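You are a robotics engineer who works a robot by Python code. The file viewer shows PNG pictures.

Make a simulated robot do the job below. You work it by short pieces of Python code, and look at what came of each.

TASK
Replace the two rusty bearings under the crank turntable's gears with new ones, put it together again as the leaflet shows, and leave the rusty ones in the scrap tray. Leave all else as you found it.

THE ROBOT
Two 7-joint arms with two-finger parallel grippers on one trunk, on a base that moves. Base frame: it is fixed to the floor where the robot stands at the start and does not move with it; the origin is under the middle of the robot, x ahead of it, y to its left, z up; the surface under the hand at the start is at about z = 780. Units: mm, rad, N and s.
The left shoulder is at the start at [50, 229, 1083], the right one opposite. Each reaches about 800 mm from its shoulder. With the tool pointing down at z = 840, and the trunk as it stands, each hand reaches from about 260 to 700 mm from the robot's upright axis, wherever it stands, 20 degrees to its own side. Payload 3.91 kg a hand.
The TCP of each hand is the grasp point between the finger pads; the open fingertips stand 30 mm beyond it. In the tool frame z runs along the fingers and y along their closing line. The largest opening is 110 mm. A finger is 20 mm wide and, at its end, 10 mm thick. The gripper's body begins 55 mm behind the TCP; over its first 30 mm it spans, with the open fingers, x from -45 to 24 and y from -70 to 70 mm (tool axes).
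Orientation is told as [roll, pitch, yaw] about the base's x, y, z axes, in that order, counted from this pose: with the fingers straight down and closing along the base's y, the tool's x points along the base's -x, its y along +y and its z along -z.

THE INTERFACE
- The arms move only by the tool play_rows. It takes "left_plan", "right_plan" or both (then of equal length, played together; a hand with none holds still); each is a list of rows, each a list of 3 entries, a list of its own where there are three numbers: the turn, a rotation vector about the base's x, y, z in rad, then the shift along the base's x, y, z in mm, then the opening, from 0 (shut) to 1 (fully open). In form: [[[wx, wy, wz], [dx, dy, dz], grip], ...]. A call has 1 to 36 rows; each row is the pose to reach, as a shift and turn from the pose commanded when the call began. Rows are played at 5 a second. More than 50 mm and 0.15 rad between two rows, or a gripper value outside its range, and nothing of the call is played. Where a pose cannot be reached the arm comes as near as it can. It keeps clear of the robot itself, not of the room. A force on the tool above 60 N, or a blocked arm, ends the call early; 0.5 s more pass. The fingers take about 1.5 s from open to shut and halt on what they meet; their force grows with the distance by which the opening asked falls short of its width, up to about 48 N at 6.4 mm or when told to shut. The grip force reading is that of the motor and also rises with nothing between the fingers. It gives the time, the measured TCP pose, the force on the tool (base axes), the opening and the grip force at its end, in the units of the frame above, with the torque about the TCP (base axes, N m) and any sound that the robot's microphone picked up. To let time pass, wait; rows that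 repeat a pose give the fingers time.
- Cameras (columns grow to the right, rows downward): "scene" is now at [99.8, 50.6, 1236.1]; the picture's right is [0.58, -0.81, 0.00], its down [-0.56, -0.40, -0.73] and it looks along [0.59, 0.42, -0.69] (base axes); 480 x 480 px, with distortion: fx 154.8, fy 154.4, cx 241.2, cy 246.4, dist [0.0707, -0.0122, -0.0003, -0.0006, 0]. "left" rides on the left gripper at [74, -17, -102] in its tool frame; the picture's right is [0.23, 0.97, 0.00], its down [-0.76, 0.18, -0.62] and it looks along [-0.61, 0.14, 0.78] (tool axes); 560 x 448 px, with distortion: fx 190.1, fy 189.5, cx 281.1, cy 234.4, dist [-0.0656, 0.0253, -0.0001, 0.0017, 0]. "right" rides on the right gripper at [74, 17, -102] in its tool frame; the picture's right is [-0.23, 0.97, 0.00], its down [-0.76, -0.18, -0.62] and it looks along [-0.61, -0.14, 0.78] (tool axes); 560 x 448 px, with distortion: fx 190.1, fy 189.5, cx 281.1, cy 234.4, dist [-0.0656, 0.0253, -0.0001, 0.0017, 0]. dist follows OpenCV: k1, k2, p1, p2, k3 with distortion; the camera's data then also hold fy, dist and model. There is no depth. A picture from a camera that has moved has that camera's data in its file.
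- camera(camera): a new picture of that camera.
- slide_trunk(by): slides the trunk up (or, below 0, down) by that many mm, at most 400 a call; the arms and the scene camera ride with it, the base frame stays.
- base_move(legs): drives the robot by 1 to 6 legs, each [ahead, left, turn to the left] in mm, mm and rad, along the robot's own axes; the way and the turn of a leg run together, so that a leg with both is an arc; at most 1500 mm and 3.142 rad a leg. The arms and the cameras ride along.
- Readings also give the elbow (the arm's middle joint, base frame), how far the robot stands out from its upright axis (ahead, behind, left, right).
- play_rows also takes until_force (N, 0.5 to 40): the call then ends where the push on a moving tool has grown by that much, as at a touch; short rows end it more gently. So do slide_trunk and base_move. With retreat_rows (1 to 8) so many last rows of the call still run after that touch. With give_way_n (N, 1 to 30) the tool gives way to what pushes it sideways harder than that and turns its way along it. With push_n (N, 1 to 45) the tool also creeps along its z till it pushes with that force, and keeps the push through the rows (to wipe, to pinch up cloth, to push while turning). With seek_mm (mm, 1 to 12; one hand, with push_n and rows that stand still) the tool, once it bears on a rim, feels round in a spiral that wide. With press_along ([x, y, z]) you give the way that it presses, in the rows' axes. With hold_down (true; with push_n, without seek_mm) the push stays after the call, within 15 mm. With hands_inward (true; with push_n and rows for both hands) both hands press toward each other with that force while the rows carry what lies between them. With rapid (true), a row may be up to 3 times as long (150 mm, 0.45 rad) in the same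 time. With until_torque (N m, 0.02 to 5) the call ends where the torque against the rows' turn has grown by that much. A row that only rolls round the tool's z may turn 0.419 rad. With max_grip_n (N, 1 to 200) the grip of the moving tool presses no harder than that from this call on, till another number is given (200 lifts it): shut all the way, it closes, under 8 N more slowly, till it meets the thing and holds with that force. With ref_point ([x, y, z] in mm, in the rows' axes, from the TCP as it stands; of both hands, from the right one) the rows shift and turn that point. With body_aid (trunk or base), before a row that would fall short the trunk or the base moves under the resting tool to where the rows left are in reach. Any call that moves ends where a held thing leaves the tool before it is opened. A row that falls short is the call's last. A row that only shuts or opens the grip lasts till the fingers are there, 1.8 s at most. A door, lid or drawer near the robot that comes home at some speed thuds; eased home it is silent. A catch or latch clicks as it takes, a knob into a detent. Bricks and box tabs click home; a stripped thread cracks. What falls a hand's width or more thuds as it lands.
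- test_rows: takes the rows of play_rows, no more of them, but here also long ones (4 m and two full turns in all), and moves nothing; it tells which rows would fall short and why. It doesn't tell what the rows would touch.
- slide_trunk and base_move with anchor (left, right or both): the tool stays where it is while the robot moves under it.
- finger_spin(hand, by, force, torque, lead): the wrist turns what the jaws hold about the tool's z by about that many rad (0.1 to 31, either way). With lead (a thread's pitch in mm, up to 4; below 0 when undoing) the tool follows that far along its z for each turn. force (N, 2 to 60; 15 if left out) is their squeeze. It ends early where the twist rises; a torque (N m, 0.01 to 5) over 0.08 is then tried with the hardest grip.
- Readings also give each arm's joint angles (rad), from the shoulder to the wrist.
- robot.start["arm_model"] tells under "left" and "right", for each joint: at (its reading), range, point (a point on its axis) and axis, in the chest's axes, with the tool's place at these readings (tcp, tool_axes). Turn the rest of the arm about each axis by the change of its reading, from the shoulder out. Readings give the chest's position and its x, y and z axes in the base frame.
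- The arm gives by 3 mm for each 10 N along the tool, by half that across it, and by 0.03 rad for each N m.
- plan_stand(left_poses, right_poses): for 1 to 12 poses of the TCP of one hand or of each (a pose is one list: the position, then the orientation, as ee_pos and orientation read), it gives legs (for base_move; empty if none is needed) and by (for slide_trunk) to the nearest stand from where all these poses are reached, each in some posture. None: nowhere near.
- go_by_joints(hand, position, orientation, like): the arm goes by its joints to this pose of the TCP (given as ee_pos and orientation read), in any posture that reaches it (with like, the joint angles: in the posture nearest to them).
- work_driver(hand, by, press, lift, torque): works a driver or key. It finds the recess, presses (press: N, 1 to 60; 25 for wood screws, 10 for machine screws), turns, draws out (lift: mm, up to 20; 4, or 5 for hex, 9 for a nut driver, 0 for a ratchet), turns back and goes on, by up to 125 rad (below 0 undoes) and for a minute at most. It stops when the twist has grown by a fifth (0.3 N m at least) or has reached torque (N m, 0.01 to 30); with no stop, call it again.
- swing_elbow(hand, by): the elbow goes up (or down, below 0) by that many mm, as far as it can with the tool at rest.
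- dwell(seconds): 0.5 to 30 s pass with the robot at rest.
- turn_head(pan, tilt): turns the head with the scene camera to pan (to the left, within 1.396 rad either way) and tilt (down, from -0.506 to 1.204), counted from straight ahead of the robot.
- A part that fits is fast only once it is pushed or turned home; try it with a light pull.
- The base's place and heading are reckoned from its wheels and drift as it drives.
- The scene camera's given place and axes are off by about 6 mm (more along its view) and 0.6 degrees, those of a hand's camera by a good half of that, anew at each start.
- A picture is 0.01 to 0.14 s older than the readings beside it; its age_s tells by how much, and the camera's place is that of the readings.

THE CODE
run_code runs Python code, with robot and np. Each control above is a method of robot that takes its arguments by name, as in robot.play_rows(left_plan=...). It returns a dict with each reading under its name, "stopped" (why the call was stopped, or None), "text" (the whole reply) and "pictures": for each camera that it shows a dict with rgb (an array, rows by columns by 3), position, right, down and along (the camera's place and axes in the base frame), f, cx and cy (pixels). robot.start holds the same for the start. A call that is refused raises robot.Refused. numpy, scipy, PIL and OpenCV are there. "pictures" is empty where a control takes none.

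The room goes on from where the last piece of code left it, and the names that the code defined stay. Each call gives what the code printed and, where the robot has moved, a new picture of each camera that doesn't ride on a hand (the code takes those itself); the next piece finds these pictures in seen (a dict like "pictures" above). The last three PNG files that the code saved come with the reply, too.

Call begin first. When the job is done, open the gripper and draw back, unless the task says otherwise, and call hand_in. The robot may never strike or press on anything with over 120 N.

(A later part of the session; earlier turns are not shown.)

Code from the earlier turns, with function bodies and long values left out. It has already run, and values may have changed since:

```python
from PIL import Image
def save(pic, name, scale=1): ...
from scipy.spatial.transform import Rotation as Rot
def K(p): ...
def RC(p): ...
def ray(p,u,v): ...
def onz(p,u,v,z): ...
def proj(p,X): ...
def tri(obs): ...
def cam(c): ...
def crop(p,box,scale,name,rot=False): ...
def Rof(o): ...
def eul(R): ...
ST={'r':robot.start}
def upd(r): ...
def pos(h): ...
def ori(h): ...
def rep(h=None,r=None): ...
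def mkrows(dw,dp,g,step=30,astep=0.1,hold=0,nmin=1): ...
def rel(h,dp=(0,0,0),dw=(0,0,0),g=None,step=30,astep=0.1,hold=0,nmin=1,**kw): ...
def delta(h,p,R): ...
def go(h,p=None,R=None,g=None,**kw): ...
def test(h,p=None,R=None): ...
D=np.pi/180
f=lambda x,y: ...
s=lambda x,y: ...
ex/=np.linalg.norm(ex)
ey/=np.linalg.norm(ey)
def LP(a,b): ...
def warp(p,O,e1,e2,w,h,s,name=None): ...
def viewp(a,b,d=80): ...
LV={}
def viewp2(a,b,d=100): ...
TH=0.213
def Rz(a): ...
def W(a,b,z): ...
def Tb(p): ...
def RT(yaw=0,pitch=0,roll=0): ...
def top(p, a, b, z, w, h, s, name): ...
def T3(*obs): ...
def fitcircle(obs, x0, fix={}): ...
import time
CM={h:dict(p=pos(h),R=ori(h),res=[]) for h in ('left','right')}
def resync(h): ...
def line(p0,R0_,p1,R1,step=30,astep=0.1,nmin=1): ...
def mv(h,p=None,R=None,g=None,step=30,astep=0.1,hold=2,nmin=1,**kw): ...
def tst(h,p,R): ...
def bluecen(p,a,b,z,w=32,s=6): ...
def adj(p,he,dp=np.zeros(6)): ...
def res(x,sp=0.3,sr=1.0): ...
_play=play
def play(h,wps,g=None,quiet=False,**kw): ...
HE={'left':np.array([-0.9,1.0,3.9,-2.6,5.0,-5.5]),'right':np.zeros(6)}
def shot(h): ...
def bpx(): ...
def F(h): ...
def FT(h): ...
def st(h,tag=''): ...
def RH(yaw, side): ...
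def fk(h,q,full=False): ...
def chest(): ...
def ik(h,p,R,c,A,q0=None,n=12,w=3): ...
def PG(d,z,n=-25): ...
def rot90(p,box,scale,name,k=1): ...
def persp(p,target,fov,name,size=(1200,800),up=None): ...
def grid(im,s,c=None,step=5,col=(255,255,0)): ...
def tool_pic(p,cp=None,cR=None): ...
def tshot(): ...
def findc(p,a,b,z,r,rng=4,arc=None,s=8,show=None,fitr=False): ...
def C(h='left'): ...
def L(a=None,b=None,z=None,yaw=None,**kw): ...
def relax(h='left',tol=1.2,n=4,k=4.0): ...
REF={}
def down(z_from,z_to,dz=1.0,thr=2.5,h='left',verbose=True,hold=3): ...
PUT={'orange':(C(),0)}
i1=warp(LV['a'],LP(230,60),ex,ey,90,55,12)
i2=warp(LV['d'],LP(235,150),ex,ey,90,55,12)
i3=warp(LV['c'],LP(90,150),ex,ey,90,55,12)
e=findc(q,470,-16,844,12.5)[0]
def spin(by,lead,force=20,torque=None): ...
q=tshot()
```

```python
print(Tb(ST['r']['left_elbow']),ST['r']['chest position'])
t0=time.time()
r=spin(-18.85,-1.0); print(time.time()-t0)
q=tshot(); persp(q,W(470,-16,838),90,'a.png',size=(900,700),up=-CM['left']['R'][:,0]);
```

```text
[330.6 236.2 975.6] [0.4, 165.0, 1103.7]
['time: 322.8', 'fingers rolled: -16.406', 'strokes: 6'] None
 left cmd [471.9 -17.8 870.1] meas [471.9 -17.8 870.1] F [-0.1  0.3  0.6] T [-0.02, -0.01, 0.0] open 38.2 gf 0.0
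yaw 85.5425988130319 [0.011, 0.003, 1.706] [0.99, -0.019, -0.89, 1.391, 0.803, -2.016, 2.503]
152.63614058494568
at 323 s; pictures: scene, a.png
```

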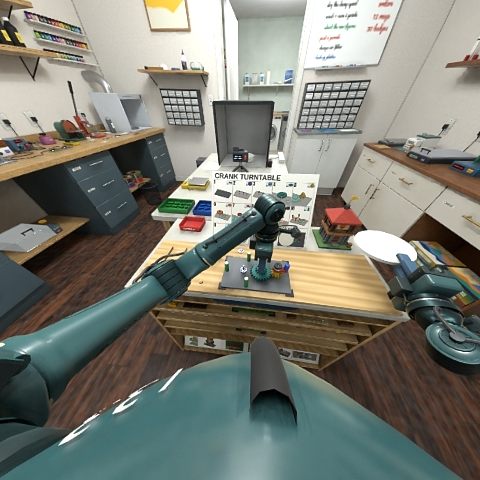

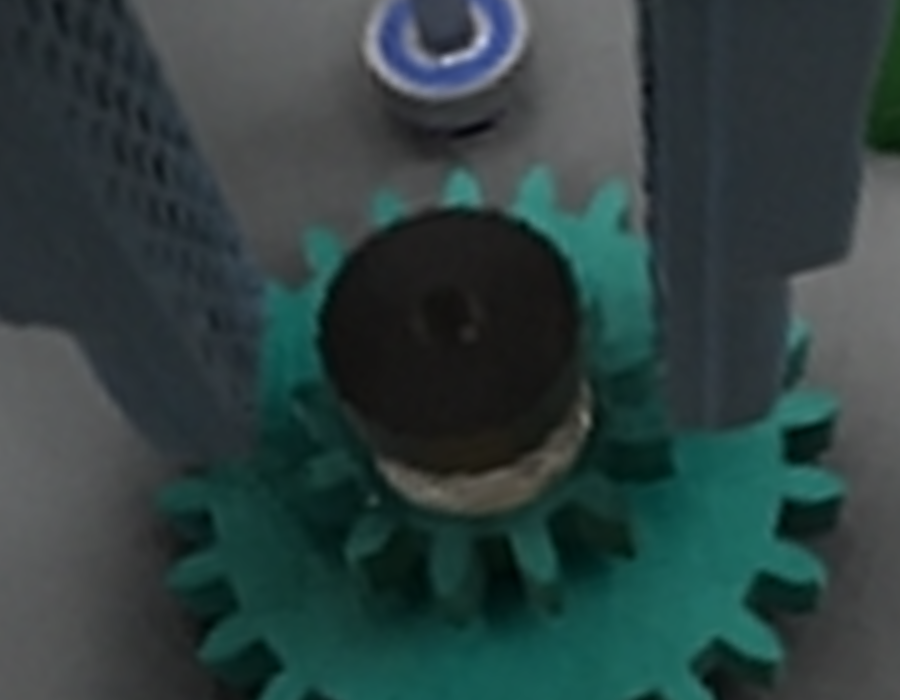

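```python
r=upd(robot.swing_elbow(hand='left',by=130)); print(Tb(r['left_elbow']),r['left_joint angles'])
resync('left'); L(470,-16.5,869,yaw=0,astep=0.14); 
q=tshot(); e=findc(q,470,-16,848,12.5,fitr=True)[0]; print(e); st('left')
def roll_to(yaw,z=None,fast=False,g=None,hold=1,**kw):
    c=C(); y0=YAW(); z=c[2] if z is None else z
    n=max(1,int(np.ceil(abs(yaw-y0)*D/(0.41 if fast else 0.145))))
    w=[(W(c[0],c[1],c[2]+(z-c[2])*i/n),RT(y0+(yaw-y0)*i/n)) for i in range(1,n+1)]
    # keep each call under pi of turn
    while w:
        m=min(len(w),7 if fast else 20); part=w[:m]; w=w[m:]
        r=play('left',part+([part[-1]]*hold if not w else []),g,**kw)
        if r['stopped']: break
    return r
def YAW():
    y=(eul(CM['left']['R'])[2]-TH)/D
    return (y+225)%360-225
def unstroke(y0,y1,pitch=1.0,grip=20,go_=0.3):
    mv('left',g=go_,hold=2); roll_to(y0,fast=True)
    mv('left',g=0.0,hold=4,max_grip_n=grip); f0=FT('left'); relax(tol=2.5,n=2)
    roll_to(y1,z=C()[2]+pitch*(y1-y0)/360,hold=3); f1=FT('left'); z=C()[2]; tz=ST['r']['left_wrist_torque'][2]
    L(z=z+2.5,hold=4); f2=FT('left')
    print('z',round(z,1),'grip',f0,'end',f1,tz,'pull',f2,'meas',Tb(pos('left')),ST['r']['left_opening'])
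    if f2[2]>-1.3:
        L(z=z+4.5,hold=4); f3=FT('left'); print('  pull2',f3)
        if f3[2]>-1.3: return True
    L(z=z,hold=1); return False
t0=time.time(); print(unstroke(-150,95),time.time()-t0); print(ST['r']['left_joint angles'])
```

```text
[ 355.2  258.  1076.8] [1.484, 0.152, -1.6, 1.389, 1.503, -1.515, 2.724]
[468.3 -16.1  12.3]
 left cmd [470.  -16.5 869. ] meas [471.5 -17.8 869.6] F [ 2.8 -1.   1.9] T [0.13, 0.0, 0.01] open 24.2 gf 48.4
relax left cmd [470.1 -17.2 869. ] meas [469.9 -17.4 868.1] F [-0.2 -2.1  0.5] T [0.0, 0.0, 0.01] open 24.7 gf 18.4
z 869.7 grip [ 0.3 -2.6 -0.4] end [0.1 1.5 1.1] 0.02 pull [-0.2  0.1  1.3] meas [471.  -16.8 871.6] 24.7
  pull2 [-0.7  0.1 -0.6]
True 41.334797859191895
[1.499, 0.162, -1.6, 1.419, 1.504, -1.515, 2.904]
at 342 s; pictures: scene
```

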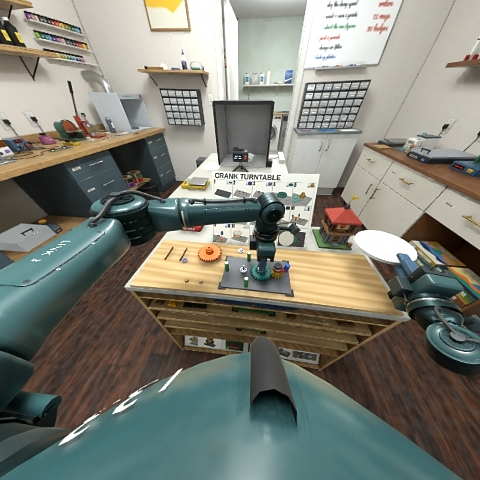

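```python
z0=C()[2]
for dz in (2,4,8,16):
    L(z=z0+dz,hold=3,step=4); st('left',dz)
    if F('left')[2]<-2.5: break
q=tshot(); persp(q,W(470,-16,845),90,'a.png',size=(900,700),up=-CM['left']['R'][:,0]);
```

```text
2 left cmd [470.1 -17.2 876.2] meas [470.  -17.2 874.3] F [-0.4 -0.3  0.2] T [-0.01, 0.01, 0.04] open 24.7 gf 18.6
4 left cmd [470.1 -17.2 878.2] meas [470.2 -16.7 877.4] F [-0.2  0.   0. ] T [0.03, 0.01, 0.02] open 24.7 gf 18.6
8 left cmd [470.1 -17.2 882.2] meas [470.4 -17.  881. ] F [-0.   0.4  0.1] T [0.01, -0.01, -0.04] open 24.7 gf 18.8
16 left cmd [470.1 -17.2 890.2] meas [468.3 -15.5 889.6] F [-0.4 -0.6 -0.5] T [-0.02, 0.01, -0.01] open 24.7 gf 17.9
at 346 s; pictures: scene, a.png
```

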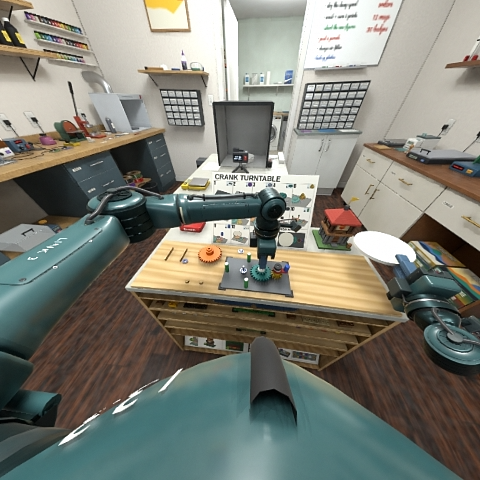

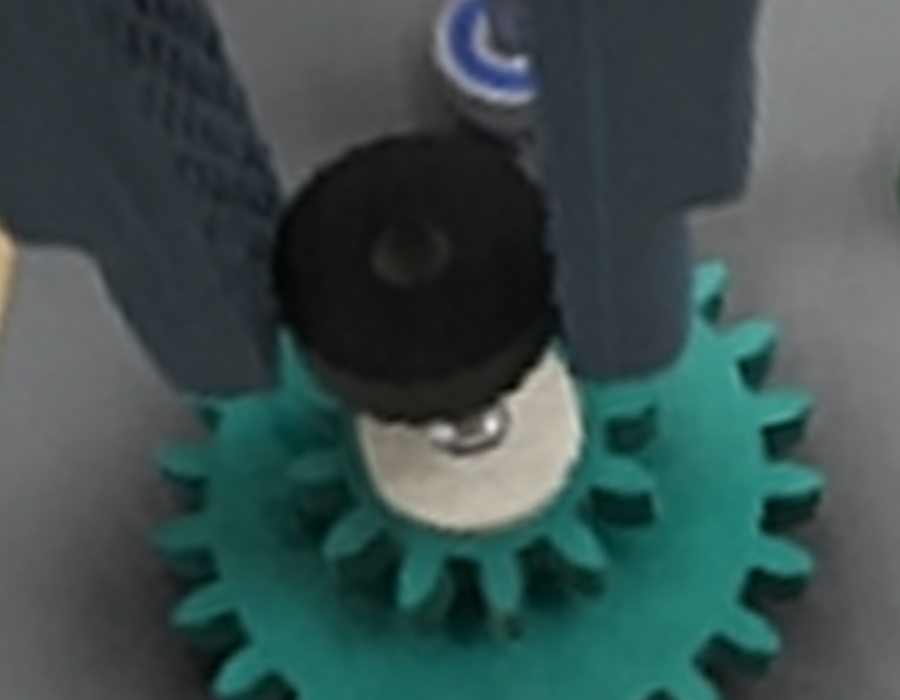

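```python
L(z=915,step=15,hold=0); roll_to(0,fast=True); REF['capT']['held']=tshot()
L(585,-10,915,hold=0); L(z=835,step=15)
down(829,820,1.5,thr=1.8)
```

```text
left cmd [585. -10. 829.] meas [584.5 -11.5 828.6] F [-0.3 -0.6  1. ] T [-0.07, 0.01, 0.01] open 24.7 gf 18.0
 left cmd [585.  -10.  827.5] meas [585.2  -9.5 826.7] F [ 0.   0.1 -0.2] T [0.02, -0.04, 0.0] open 24.7 gf 18.5
 left cmd [585. -10. 826.] meas [585.   -9.4 826.4] F [ 0.  -0.7  0. ] T [-0.01, 0.01, 0.05] open 24.7 gf 18.5
 left cmd [585.  -10.  824.5] meas [584.6  -8.5 825.1] F [-0.9  0.6  0.6] T [0.03, 0.0, 0.05] open 24.7 gf 18.6
 left cmd [585. -10. 823.] meas [584.6  -8.5 825.1] F [0.2 0.4 5.6] T [-0.01, 0.02, -0.02] open 24.7 gf 18.4
at 356 s; pictures: scene
```

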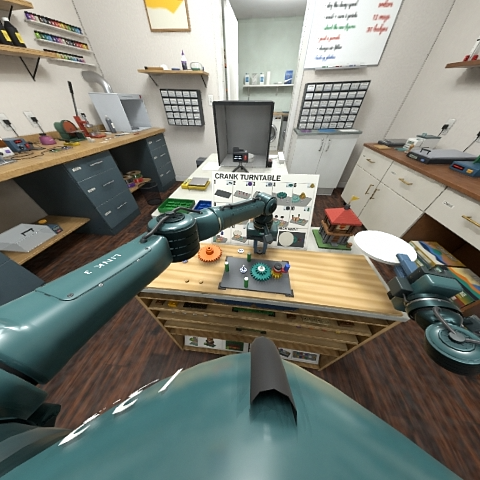

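```python
L(z=824.8); PUT['capT']=(C(),0); REF['capT']['put']=tshot()
mv('left',g=0.34,hold=4); REF['capT']['open']=tshot(); print(findc(REF['capT']['open'],585,-10,805,12.5,fitr=True)[0]); L(z=915,step=15,hold=0)
L(471,-70.5,915,hold=0); roll_to(-90,fast=True); L(z=898); q=tshot(); e=findc(q,471,-70.5,853,12.5,fitr=True)[0]; print(e)
L(e[0],e[1],886,step=6); q=tshot(); e=findc(q,471,-70.5,853,12.5,fitr=True)[0]; print(e)
L(e[0],e[1],873.5,step=5,hold=3); q=tshot(); e=findc(q,471,-70.5,853,12.5,fitr=True)[0]; print(e); st('left')
def look(q,tgt,fov=90,name='a.png',size=(900,700)): return persp(q,W(*tgt),fov,name,size=size,up=-q['cR'][:,0])
look(q,(471,-70.5,845),110);
```

```text
[583.   -9.7  12.4]
[471.6 -70.6  12.6]
[470.7 -68.1  12.6]
[470.5 -72.4  12.6]
 left cmd [470.7 -68.1 873.5] meas [471.5 -67.3 873.1] F [ 0.6  0.3 -0.2] T [0.01, -0.03, -0.01] open 37.6 gf 0.0
at 366 s; pictures: scene, a.png
```

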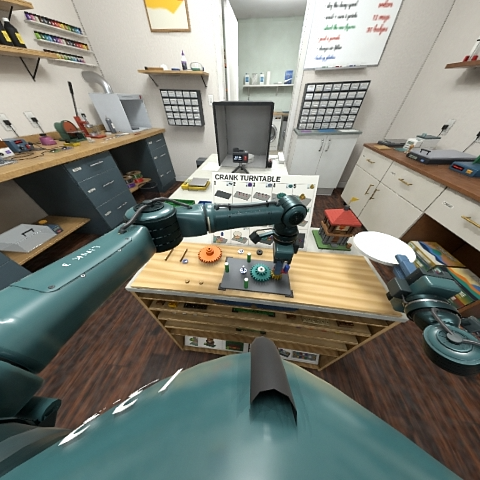

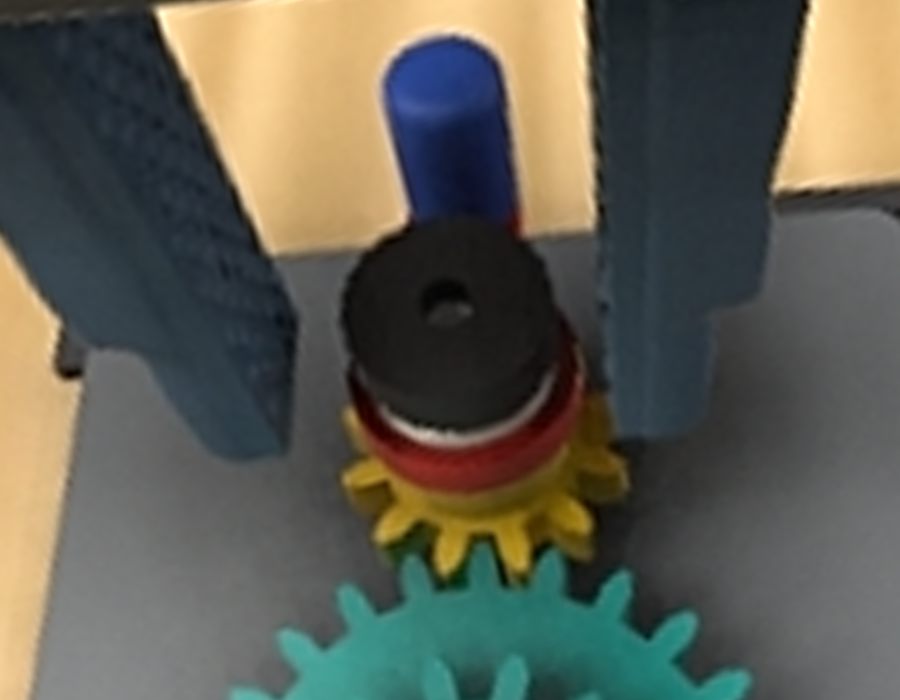

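```python
def servo(a,b,z,r,n=3,tol=0.7,gain=0.8,arc=None,rng=4):
    for i in range(n):
        q=tshot(); c=C(); e=findc(q,c[0],c[1],z,r,arc=arc,rng=rng)[0]; d=e[:2]-c[:2]; print('servo cmd',c,'err',d)
        if np.linalg.norm(d)<tol: return q
        L(c[0]+gain*d[0],c[1]+gain*d[1],hold=3)
    return tshot()
L(470.8,-70.5); servo(471,-70.5,853.3,12.5)
mv('left',g=0.29,hold=2); roll_to(-132,hold=2); q=servo(471,-70.5,853.3,12.5); look(q,(471,-70.5,845),110)
mv('left',g=0.0,hold=5,max_grip_n=200); st('left','grip'); relax()
for yaw in (-130,-128,-125,-120,-110,-90):
    roll_to(yaw,hold=2); st('left',yaw)
    if abs(ST['r']['left_wrist_torque'][2])>0.8: break
```

```text
servo cmd [470.8 -70.5 873.5] err [ 0.5 -2.5]
servo cmd [471.2 -72.5 873.5] err [-0.2 -0.1]
servo cmd [471.2 -72.5 873.5] err [3.  3.3]
servo cmd [473.6 -69.8 873.5] err [0.5 1.3]
servo cmd [474.  -68.8 873.5] err [-0.2  0.1]
grip left cmd [474.  -68.8 873.5] meas [473.2 -68.8 873.3] F [-0.   0.3  0.4] T [-0.08, -0.13, -0.01] open 23.8 gf 48.1
-130 left cmd [474.  -68.8 873.5] meas [473.5 -69.  873.3] F [ 0.7 -0.1  0.2] T [0.03, -0.2, -0.3] open 23.8 gf 48.3
-128 left cmd [474.  -68.8 873.5] meas [473.4 -68.8 873.3] F [-0.  -1.9  0.1] T [-0.03, -0.22, -0.31] open 23.8 gf 48.0
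-125 left cmd [474.  -68.8 873.5] meas [473.3 -68.7 873.3] F [-0.9  0.1  1.5] T [-0.08, -0.05, -0.29] open 23.8 gf 47.9
-120 left cmd [474.  -68.8 873.5] meas [473.2 -68.6 873.3] F [-1.4  0.5  0.1] T [-0.02, -0.11, -0.22] open 23.8 gf 47.8
-110 left cmd [474.  -68.8 873.5] meas [472.8 -68.4 873.4] F [-2.3  3.8  0.5] T [-0.01, -0.22, -0.12] open 23.8 gf 48.3
-90 left cmd [474.  -68.8 873.5] meas [472.  -67.9 873. ] F [-4.3  3.6  0.4] T [0.03, -0.03, 0.0] open 23.8 gf 48.0
at 379 s; pictures: scene, a.png
```

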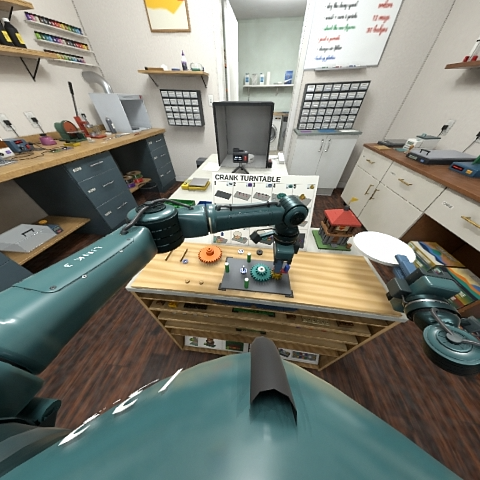

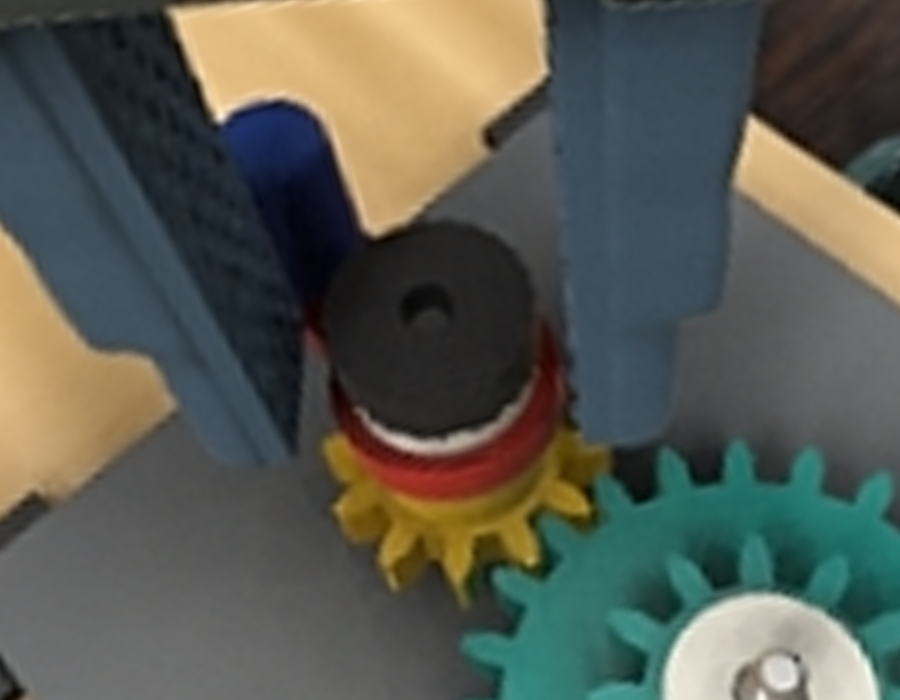

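```python
mv('left',g=0.29,hold=3); L(471.5,-70.5,873.5,hold=3)
ims=[]
for yaw in (-90,-50,-90,-130,-90):
    roll_to(yaw,hold=3); q=tshot(); c=C(); e,im=findc(q,c[0],c[1],853.3,12.5,fitr=True,rng=6); ims.append(im[:360,:360])
    s_=adj(q,HE['left']); e2=findc(s_,c[0],c[1],853.3,12.5,rng=6)[0]
    print(yaw,'tool-rel',e,'by reading',e2,'meas',Tb(pos('left')),CM['left']['last'][3:],FT('left'))
Image.fromarray(np.hstack(ims)).save('a.png')
```

```text
-90 tool-rel [472.7 -72.6  12.6] by reading [471.9 -70.5  12.5] meas [470.4 -69.9 872.6] [ 8.6  2.9 -1.2] [-0.1  0.6 -0.1]
-50 tool-rel [472.2 -71.1  12.6] by reading [470.5 -70.5  12.5] meas [471.6 -70.4 872.1] [ 0.7  5.8 -1.3] [ 0.3 -0.3  0. ]
-90 tool-rel [472.2 -71.9  12.6] by reading [471.5 -69.6  12.5] meas [471.5 -70.1 872.2] [ 3.1  4.8 -0.2] [-1.  -0.5 -0.9]
-130 tool-rel [474.3 -68.1  12.5] by reading [473.9 -66.6  12.5] meas [471.  -70.7 871.6] [2.3 2.2 3.9] [-0.2  0.  -0.5]
-90 tool-rel [471.7 -71.8  12.6] by reading [471.8 -70.4  12.5] meas [472.  -70.  872.5] [0.9 5.3 0.8] [-0.4  0.5 -0.3]
at 389 s; pictures: scene, a.png
```

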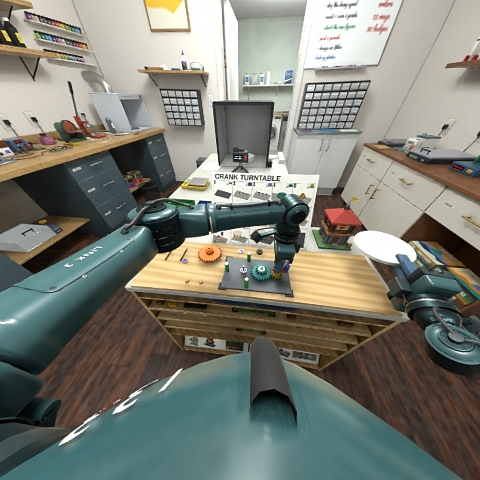

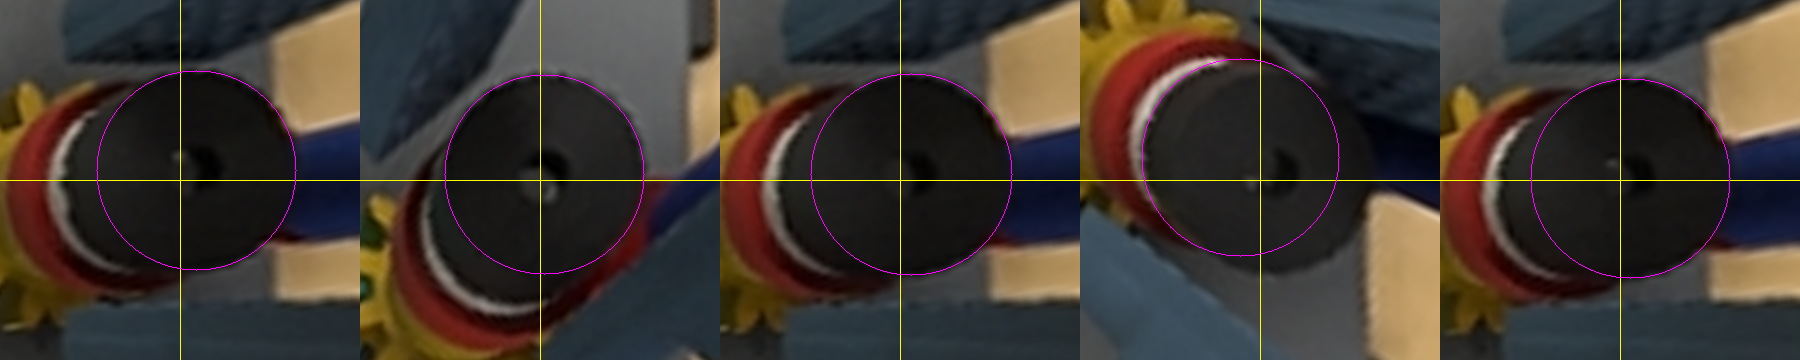

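```python
def stroke(y0,y1,pitch=1.1,grip=20,go_=0.29,center=None):
    c=C(); a,b=center if center is not None else c[:2]; z=c[2]; yc=YAW()
    w=[(W(a,b,z),RT(yc),go_)]*3
    n=max(1,int(np.ceil(abs(y0-yc)*D/0.4))); w+=[(W(a,b,z),RT(yc+(y0-yc)*i/n),go_) for i in range(1,n+1)]
    if np.hypot(a-c[0],b-c[1])>1e-6: play('left',w[:3]); w=w[3:]
    play('left',w+[w[-1]])
    w=[(W(a,b,z),RT(y0),0.0)]*4
    n=int(np.ceil(abs(y1-y0)*D/0.145)); w+=[(W(a,b,z+pitch*(y1-y0)/360*i/n),RT(y0+(y1-y0)*i/n),0.0) for i in range(1,n+1)]
    r=play('left',w+[w[-1]]*2,max_grip_n=grip)
    print('z',round(C()[2],1),'F',FT('left'),'Tz',r['left_wrist_torque'][2],'meas',Tb(pos('left')),r['left_opening'])
    return r
def pulltest():
    z=C()[2]; L(z=z+2.5,hold=4); f2=FT('left'); print('  pull',f2)
    if f2[2]>-1.3:
        L(z=z+5,hold=4); f3=FT('left'); print('  pull2',f3)
        if f3[2]>-1.3: return True
    L(z=z,hold=1); return False
L(471.7,-70.8,873.7); turns=40/360
for i in range(12):
    r=stroke(-134,-46); turns+=88/360
    if r['stopped'] or np.linalg.norm(F('left'))>10: break
print(turns); q=tshot(); look(q,(471,-70.5,845),110);
```

```text
z 874.0 F [-0.3  0.1  0.3] Tz 0.01 meas [469.6 -71.6 871.7] 24.8
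z 874.2 F [ 0.5 -2.   0.2] Tz -0.04 meas [469.8 -70.9 873.8] 24.6
z 874.5 F [-3.1 -1.5  0.6] Tz -0.06 meas [471.1 -69.9 873.5] 24.3
z 874.8 F [-4.5  2.9  1.3] Tz -0.04 meas [469.8 -70.1 873.2] 24.2
z 875.0 F [-1.2  0.4  0.1] Tz -0.03 meas [471.8 -70.7 874.2] 24.2
z 875.3 F [-2.  -1.1  1.9] Tz -0.06 meas [470.8 -70.8 875.3] 24.3
z 875.6 F [-2.6  0.8  1. ] Tz -0.05 meas [470.7 -70.3 874.7] 24.3
z 875.9 F [-0.5  0.   0.5] Tz -0.01 meas [471.2 -71.1 875.8] 24.4
z 876.1 F [-3.   0.7  2.5] Tz -0.07 meas [471.9 -71.5 875.5] 24.3
z 876.4 F [ 0.2 -1.9  2.8] Tz 0.0 meas [471.8 -70.8 876.2] 24.6
z 876.7 F [-2.4 -2.1 -0.3] Tz -0.01 meas [471.7 -71.8 876.4] 24.4
z 876.9 F [-3.6  0.5  0.4] Tz -0.07 meas [470.3 -71.3 875.4] 24.6
3.0444444444444443
at 465 s; pictures: scene, a.png
```

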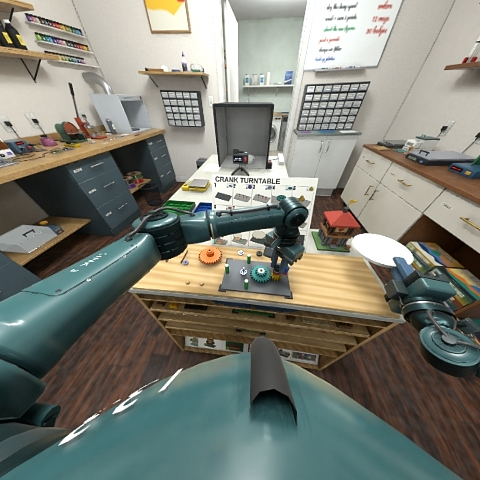

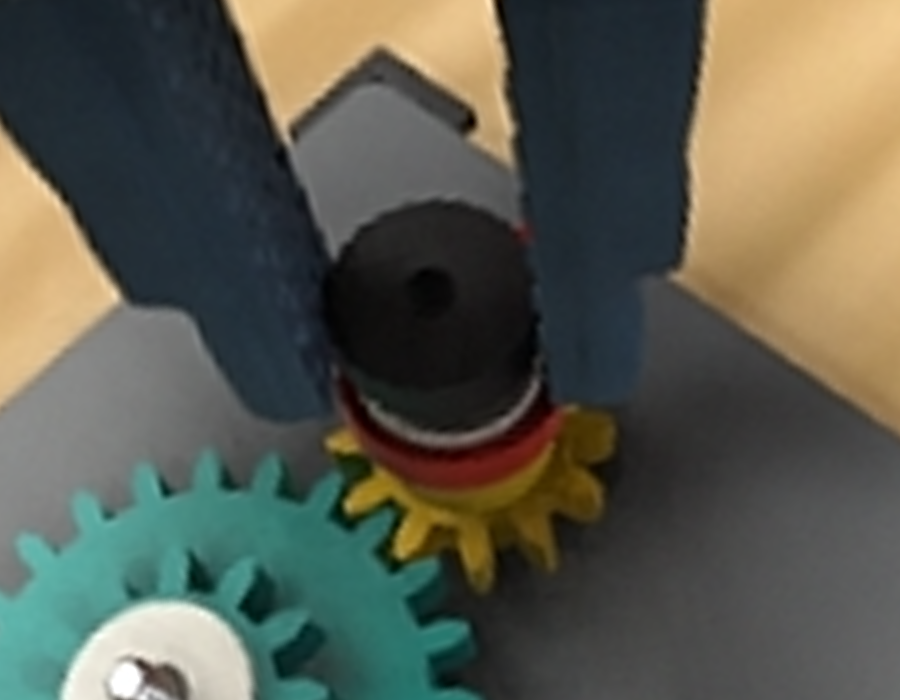

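```python
print(ST['r']['chest position'],ST['r']['left_joint angles'],ST['r']['right_joint angles']); st('right')
free=pulltest()
for i in range(8):
    if free: break
    r=stroke(-134,-46); turns+=88/360
    if r['stopped'] or np.linalg.norm(F('left'))>10: break
    free=pulltest()
print(turns,free); st('left')
```

```text
[-0.8, 165.1, 1115.7] [1.395, -0.024, -1.487, 1.22, 1.381, -1.595, 0.424] [0.941, 1.491, -1.679, 2.281, -0.794, -1.183, 0.541]
 right cmd [ 440. -370.  935.] meas [ 440.2 -368.   934.1] F [ 0.4 -0.2 -0.3] T [0.04, 0.07, 0.02] open 9.3 gf 48.1
  pull [-1.9 -1.8 -3.9]
z 877.2 F [-3.6  0.1 -2.4] Tz -0.03 meas [472.3 -71.3 876. ] 24.8
  pull [-0.3 -0.5 -3.1]
z 877.5 F [ 0.5 -2.   0. ] Tz 0.0 meas [471.2 -69.8 875.8] 24.6
  pull [-2.9  0.2 -3.2]
z 877.7 F [-1.1 -0.8 -0.1] Tz 0.02 meas [469.9 -71.  877.7] 24.6
  pull [-0.6  1.  -2.8]
z 878.0 F [ 1.7 -2.3  0.2] Tz 0.02 meas [471.4 -70.1 877.4] 24.8
  pull [-0.3 -0.1 -0.4]
  pull2 [0.7 0.3 0.1]
4.022222222222222 True
 left cmd [471.7 -70.8 883. ] meas [471.4 -69.6 882.9] F [0.7 0.3 0.1] T [0.02, 0.02, 0.03] open 24.8 gf 16.6
at 499 s; pictures: scene
```

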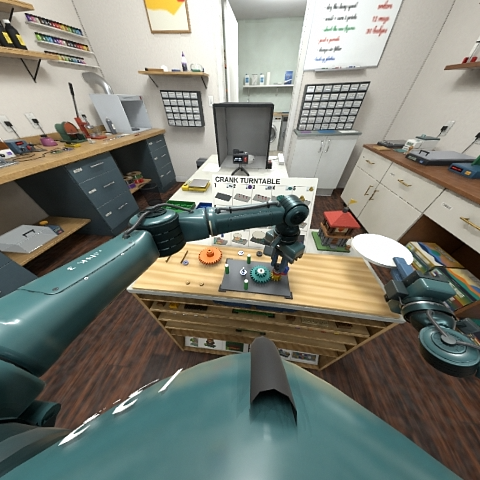

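```python
L(z=892,step=3); st('left'); L(z=920,step=12,hold=0); roll_to(0,fast=True); REF['capY']={'held':tshot()}
L(585,-75,920,hold=0); L(z=835,step=15)
down(828,820,1.5,thr=1.8)
L(z=Tb(pos('left'))[2]-0.3); PUT['capY']=(C(),0); REF['capY']['put']=tshot()
mv('left',g=0.34,hold=4); REF['capY']['open']=tshot(); print(findc(REF['capY']['open'],585,-75,805,12.5,fitr=True)[0]); L(z=915,step=15,hold=0)
WV=[]
for a,b,z in [(520,-45,900),(470,-45,900),(440,0,900)]:
    L(a,b,z,g=0.8); WV.append(shot('left'))
top(WV[0],471,-40,835,160,100,8,'a.png'); look(WV[2],(471,-45,830),150,'b.png',(1200,800));
```

```text
left cmd [471.7 -70.8 892. ] meas [471.7 -70.6 890.3] F [ 0.6 -0.2 -0.5] T [-0.02, 0.01, 0.0] open 24.8 gf 16.3
TXT: ['left hand out of reach, approached as far as the arm can: row 4 (row 4: joint 2 at its end (1 is at the shoulder); short by 10.0 mm and 0.0 rad)']
TXT: ['left hand out of reach, approached as far as the arm can: row 6 (row 6: joint 2 at its end (1 is at the shoulder); short by 8.0 mm and 0.0 rad)']
 left cmd [585. -75. 828.] meas [571.4 -72.7 833.6] F [-0.6  0.4 -0.4] T [0.02, 0.01, 0.04] open 24.8 gf 16.5
 left cmd [585.  -75.  826.5] meas [571.5 -72.1 831.6] F [ 0.5  0.1 -0.7] T [0.05, 0.01, 0.01] open 24.8 gf 16.6
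 left cmd [585. -75. 825.] meas [571.3 -72.9 831.3] F [-0.1 -0.4  0.1] T [0.02, -0.04, -0.02] open 24.8 gf 16.0
 left cmd [585.  -75.  823.5] meas [572.  -72.7 829.5] F [0.3 0.  0. ] T [-0.02, 0.02, -0.03] open 24.8 gf 16.6
 left cmd [585. -75. 822.] meas [572.  -72.7 829.6] F [-0.8  0.7  0.7] T [0.02, -0.01, 0.01] open 24.8 gf 16.8
TXT: ['left hand out of reach, approached as far as the arm can: row 1 (row 1: joint 2 at its end (1 is at the shoulder); short by 3.0 mm and 0.0 rad)']
 left cmd [585.  -75.  820.5] meas [572.1 -72.7 829.6] F [-0.2 -0.2  0.2] T [-0.0, 0.03, -0.01] open 24.8 gf 16.4
[578.4 -75.8  11.5]
at 518 s; pictures: scene, a.png, b.png
```

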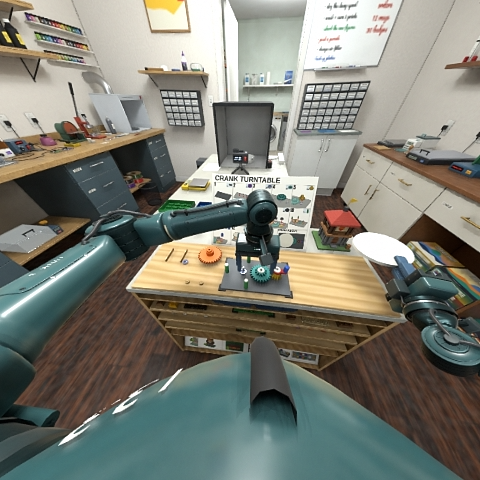

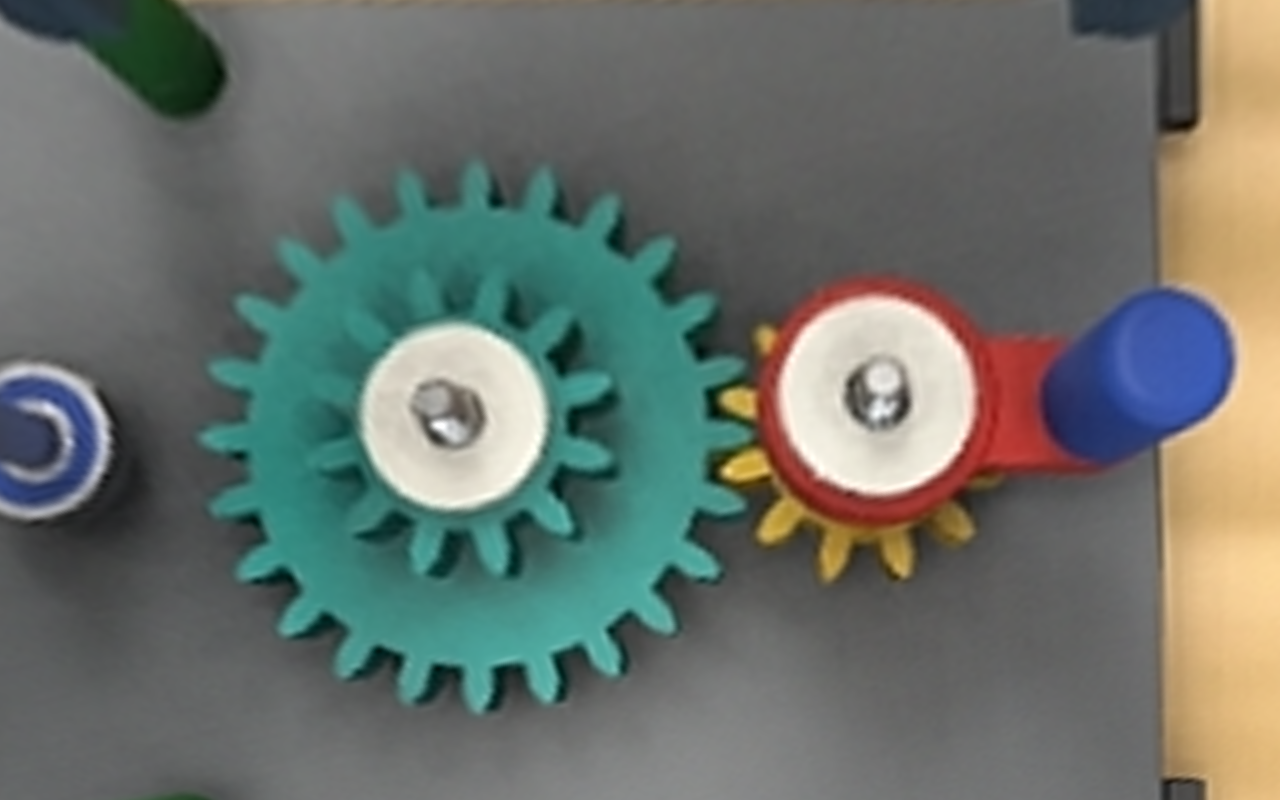

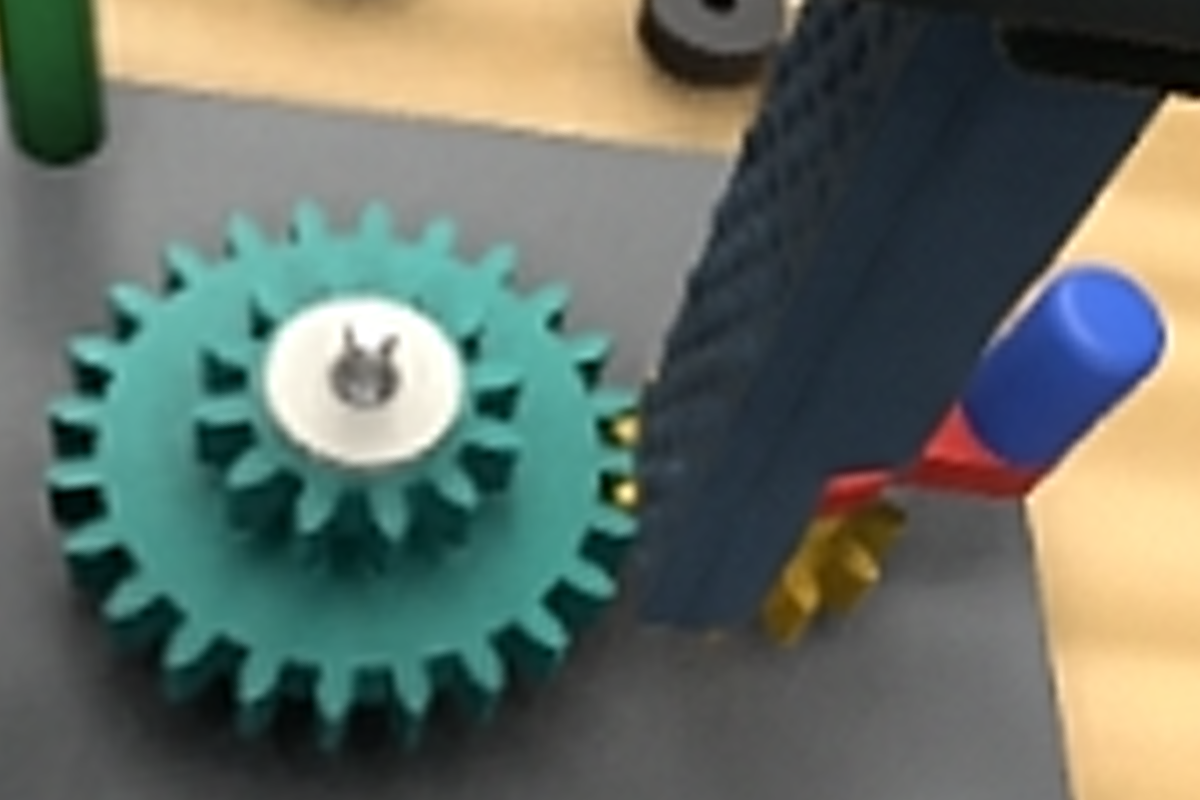

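```python
def play(h,wps,g=None,quiet=False,**kw):
    r=_play(h,wps,g,True,**kw)
    extra=[l for l in r['text'].split('\n') if not l.startswith(('time','left_','right_','trunk travel','robot x','stands out','chest','head pan','left joints allow','right joints allow'))]
    if extra and not quiet: print('TXT:',extra)
    if 'out of reach' in r['text']:
        resync(h); raise RuntimeError('short reach')
    return r
def rebase(h='left',n=6):
    # estimate the true commanded pose by averaging residuals over small free moves
    resync(h); p0=CM[h]['p'].copy(); R_=CM[h]['R']; E=[]
    for d in [(6,0,6),(0,6,0),(-6,0,6),(0,-6,0),(0,0,10),(0,0,0)][:n]:
        mv(h,p0+np.array(d),Rot.from_rotvec([0,0,0.01*d[0]]).as_matrix()@R_,hold=2); E.append(CM[h]['last'])
    e=np.mean(E,0); CM[h]['p']=CM[h]['p']+e[:3]; CM[h]['R']=Rot.from_rotvec(e[3:]/1000).as_matrix()@CM[h]['R']; CM[h]['res']=[]
    print('rebase',e,np.std(E,0))
st('left'); rebase(); L(520,-30,910,yaw=0); st('left'); print(CM['left']['last'])
q=shot('left'); top(q,580,-40,805,160,80,8,'a.png'); print(findc(q,572,-73,805,12.5,fitr=True)[0],findc(q,585,-10,805,12.5,fitr=True)[0])
```

```text
left cmd [440.  -0. 900.] meas [426.2   5.9 906.8] F [-0.  -0.1  0.7] T [0.0, 0.01, 0.0] open 87.6 gf 0.1
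rebase [ 0.6 -2.1  0.9 -0.8  2.2 -5. ] [0.8 0.5 0.9 1.2 1.1 2.3]
 left cmd [520. -30. 910.] meas [520.1 -31.  912.4] F [0.3 0.3 0.5] T [0.01, -0.0, -0.01] open 87.6 gf 0.0
[ 0.3 -1.   2.4 -6.4 -3.4  1. ]
[571.4 -70.4  12.5] [584.2  -8.2  12.4]
at 524 s; pictures: scene, a.png
```

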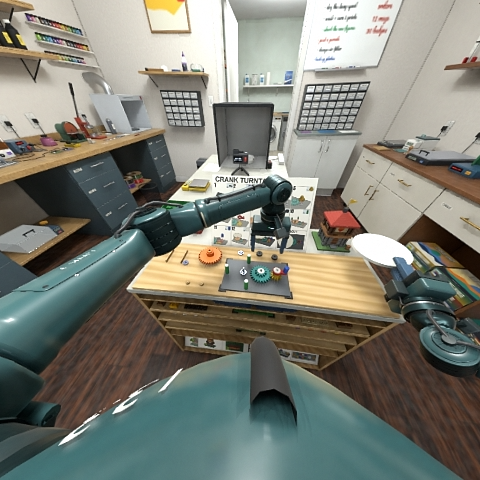

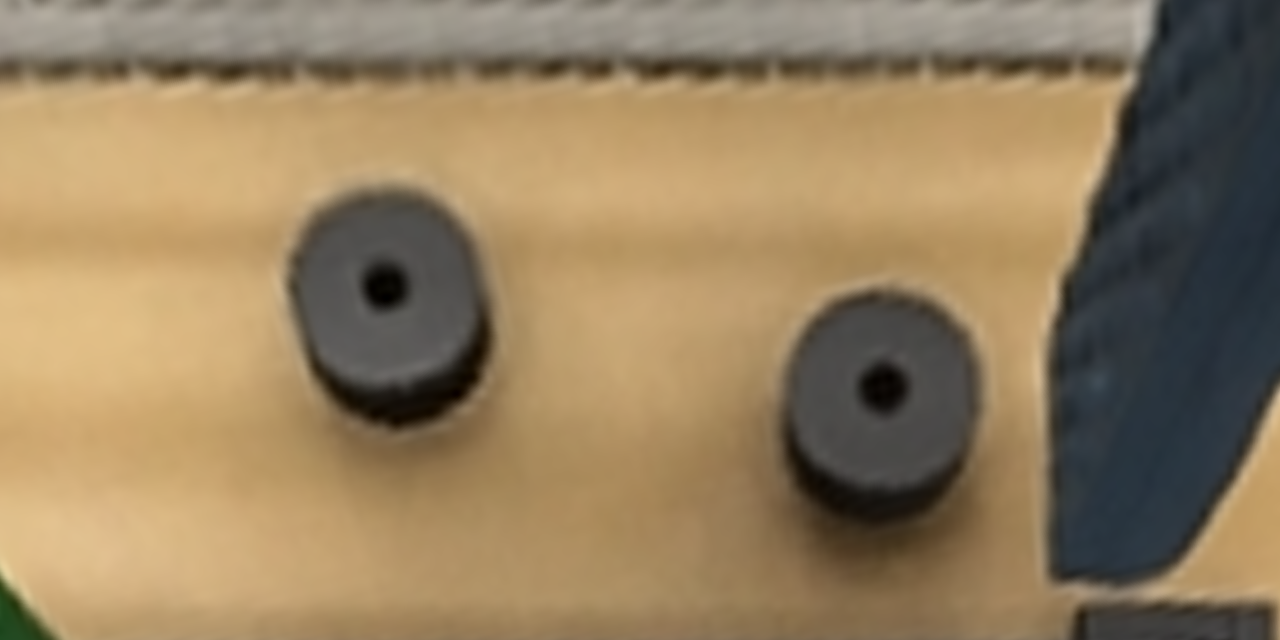

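```python
PUT['capY']=(np.array([571.4,-70.4,825]),0)
L(471,-16.5,900,g=0.28); L(z=880,step=10); q=servo(471,-16.5,831.5,12,n=2); L(z=866,step=6); q=servo(471,-16.5,831.5,12,n=2); print(findc(q,*C()[:2],831.5,12,fitr=True)[0])
down(862,854,1.0,thr=1.8)
q=tshot(); look(q,(471,-16.5,830),70);
```

```text
servo cmd [471.  -16.5 880. ] err [-3.  -0.5]
servo cmd [468.6 -16.9 880. ] err [-1.3 -0.3]
servo cmd [467.6 -17.2 866. ] err [1.4 0.2]
servo cmd [468.7 -17.  866. ] err [-0.2  1.3]
[468.6 -15.9  11.7]
 left cmd [468.6 -16.  862. ] meas [468.8 -15.7 864. ] F [-1.2  0.1 -0.2] T [-0.01, -0.01, 0.03] open 31.5 gf 0.1
 left cmd [468.6 -16.  861. ] meas [468.9 -14.8 862.9] F [0.4 0.7 1.5] T [-0.02, -0.03, -0.03] open 31.5 gf 0.0
 left cmd [468.6 -16.  860. ] meas [468.2 -16.8 860.4] F [0.2 0.3 0.8] T [-0.02, 0.05, 0.01] open 31.5 gf 0.1
 left cmd [468.6 -16.  859. ] meas [469.9 -15.5 859.4] F [ 0.6  0.2 -0.2] T [0.02, 0.03, 0.0] open 31.5 gf 0.0
 left cmd [468.6 -16.  858. ] meas [467.7 -15.9 858.9] F [-1.   0.5 -0.2] T [-0.02, 0.01, 0.0] open 31.5 gf 0.2
 left cmd [468.6 -16.  857. ] meas [469.  -15.4 857.4] F [-0.3 -0.5 -0.7] T [-0.02, -0.01, 0.01] open 31.5 gf 0.1
 left cmd [468.6 -16.  856. ] meas [468.8 -15.1 857.9] F [ 0.7 -0.7  0.3] T [0.03, -0.01, 0.02] open 31.5 gf 0.4
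 left cmd [468.6 -16.  855. ] meas [468.8 -15.2 857.8] F [0.2 0.4 2.8] T [0.0, 0.0, -0.02] open 31.5 gf 0.5
at 539 s; pictures: scene, a.png
```

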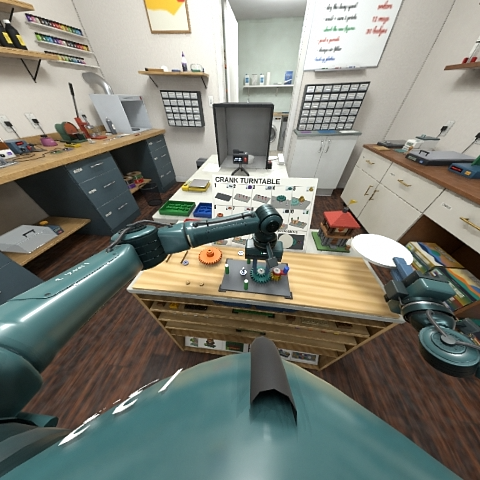

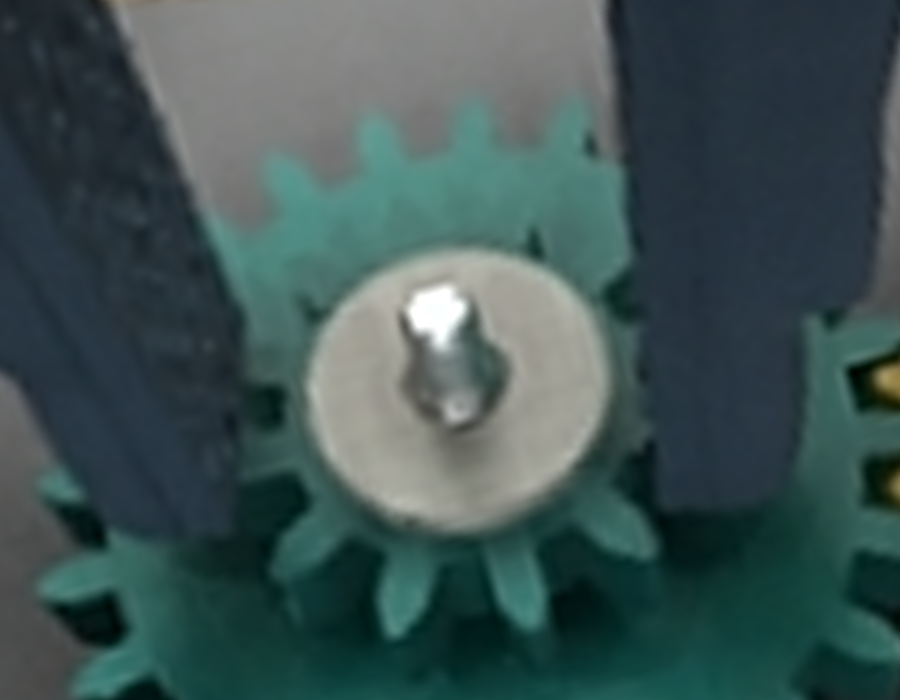

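```python
L(z=856.3,hold=3); st('left'); mv('left',g=0.0,hold=7,max_grip_n=14); st('left','grip'); relax()
REF['wT']={'pose':C(),0:tshot()}; z0=C()[2]
for dz in (3,6,10,16,25):
    L(z=z0+dz,step=3,hold=3); st('left',dz); REF['wT'][dz]=tshot()
    if F('left')[2]<-2.5: break
look(REF['wT'][dz],(470,-16.5,845),70);
```

```text
left cmd [468.6 -16.  856.3] meas [470.9 -15.9 855.5] F [0.3 0.1 0.3] T [0.02, 0.01, 0.01] open 31.5 gf 0.5
grip left cmd [468.6 -16.  856.3] meas [471.  -16.  855.5] F [-0.5 -0.8 -0.9] T [0.05, -0.01, 0.02] open 23.0 gf 11.8
3 left cmd [468.6 -16.  859.3] meas [468.6 -15.5 860.7] F [ 1.3 -1.3  0.2] T [-0.03, -0.05, 0.04] open 23.0 gf 11.1
6 left cmd [468.6 -16.  862.3] meas [468.3 -16.1 862.8] F [-0.1 -0.1  0.1] T [-0.0, -0.01, -0.01] open 23.0 gf 11.8
10 left cmd [468.6 -16.  866.3] meas [468.4 -16.1 867.2] F [0.1 0.1 0.3] T [0.01, -0.0, 0.03] open 23.0 gf 11.6
16 left cmd [468.6 -16.  872.3] meas [469.4 -16.4 871.9] F [-0.5 -0.5  0.1] T [-0.01, 0.0, -0.02] open 23.0 gf 11.2
25 left cmd [468.6 -16.  881.3] meas [469.  -17.1 882.3] F [-0.5  0.1 -0.5] T [-0.01, -0.02, 0.01] open 23.0 gf 11.5
at 547 s; pictures: scene, a.png
```

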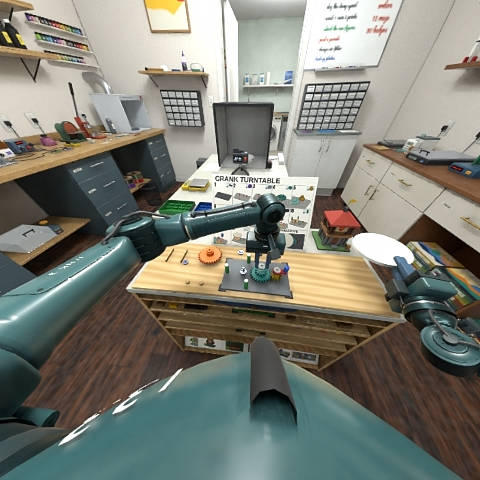

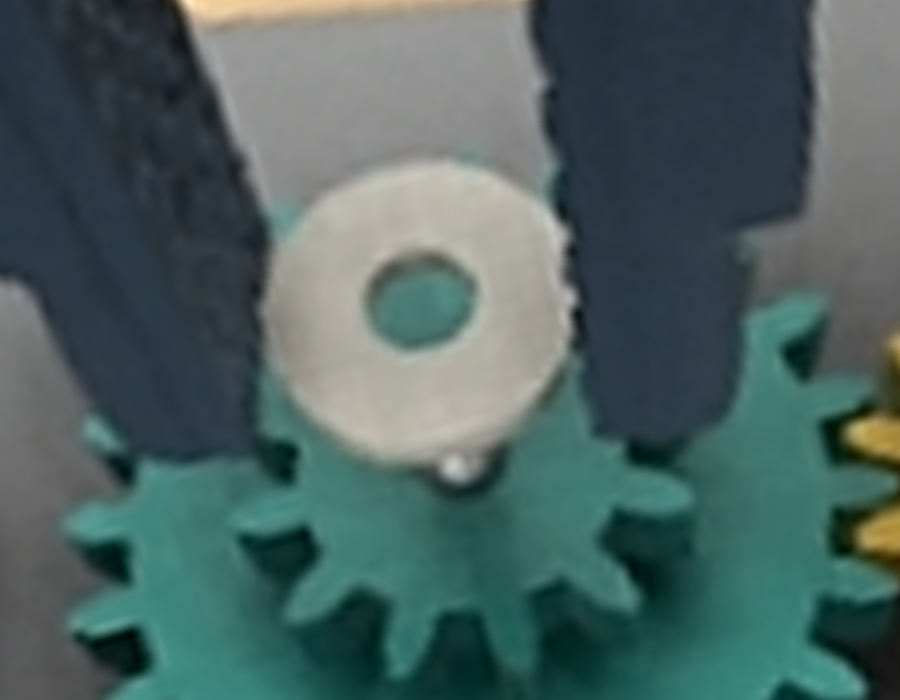

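```python
def held(q,dz,r,rng=4,**kw):
    c=Tb(q['cp']); e,im=findc(q,c[0],c[1],c[2]-dz,r,rng=rng,**kw); return np.r_[e[:2]-c[:2],e[2]],im
L(z=900,step=10,hold=0); L(435,190,900,hold=0); L(z=848,step=15,hold=3)
q=tshot(); h_,i1=held(q,27.5,11.8,fitr=True); print('held',h_)
e,i2=findc(q,415,190,798,7,fitr=True); print(e)
look(q,(425,190,805),80);  Image.fromarray(i2).save('b.png')
```

```text
held [ 1.1  0.9 11.9]
[414.3 190.    6.7]
at 552 s; pictures: scene, a.png, b.png
```

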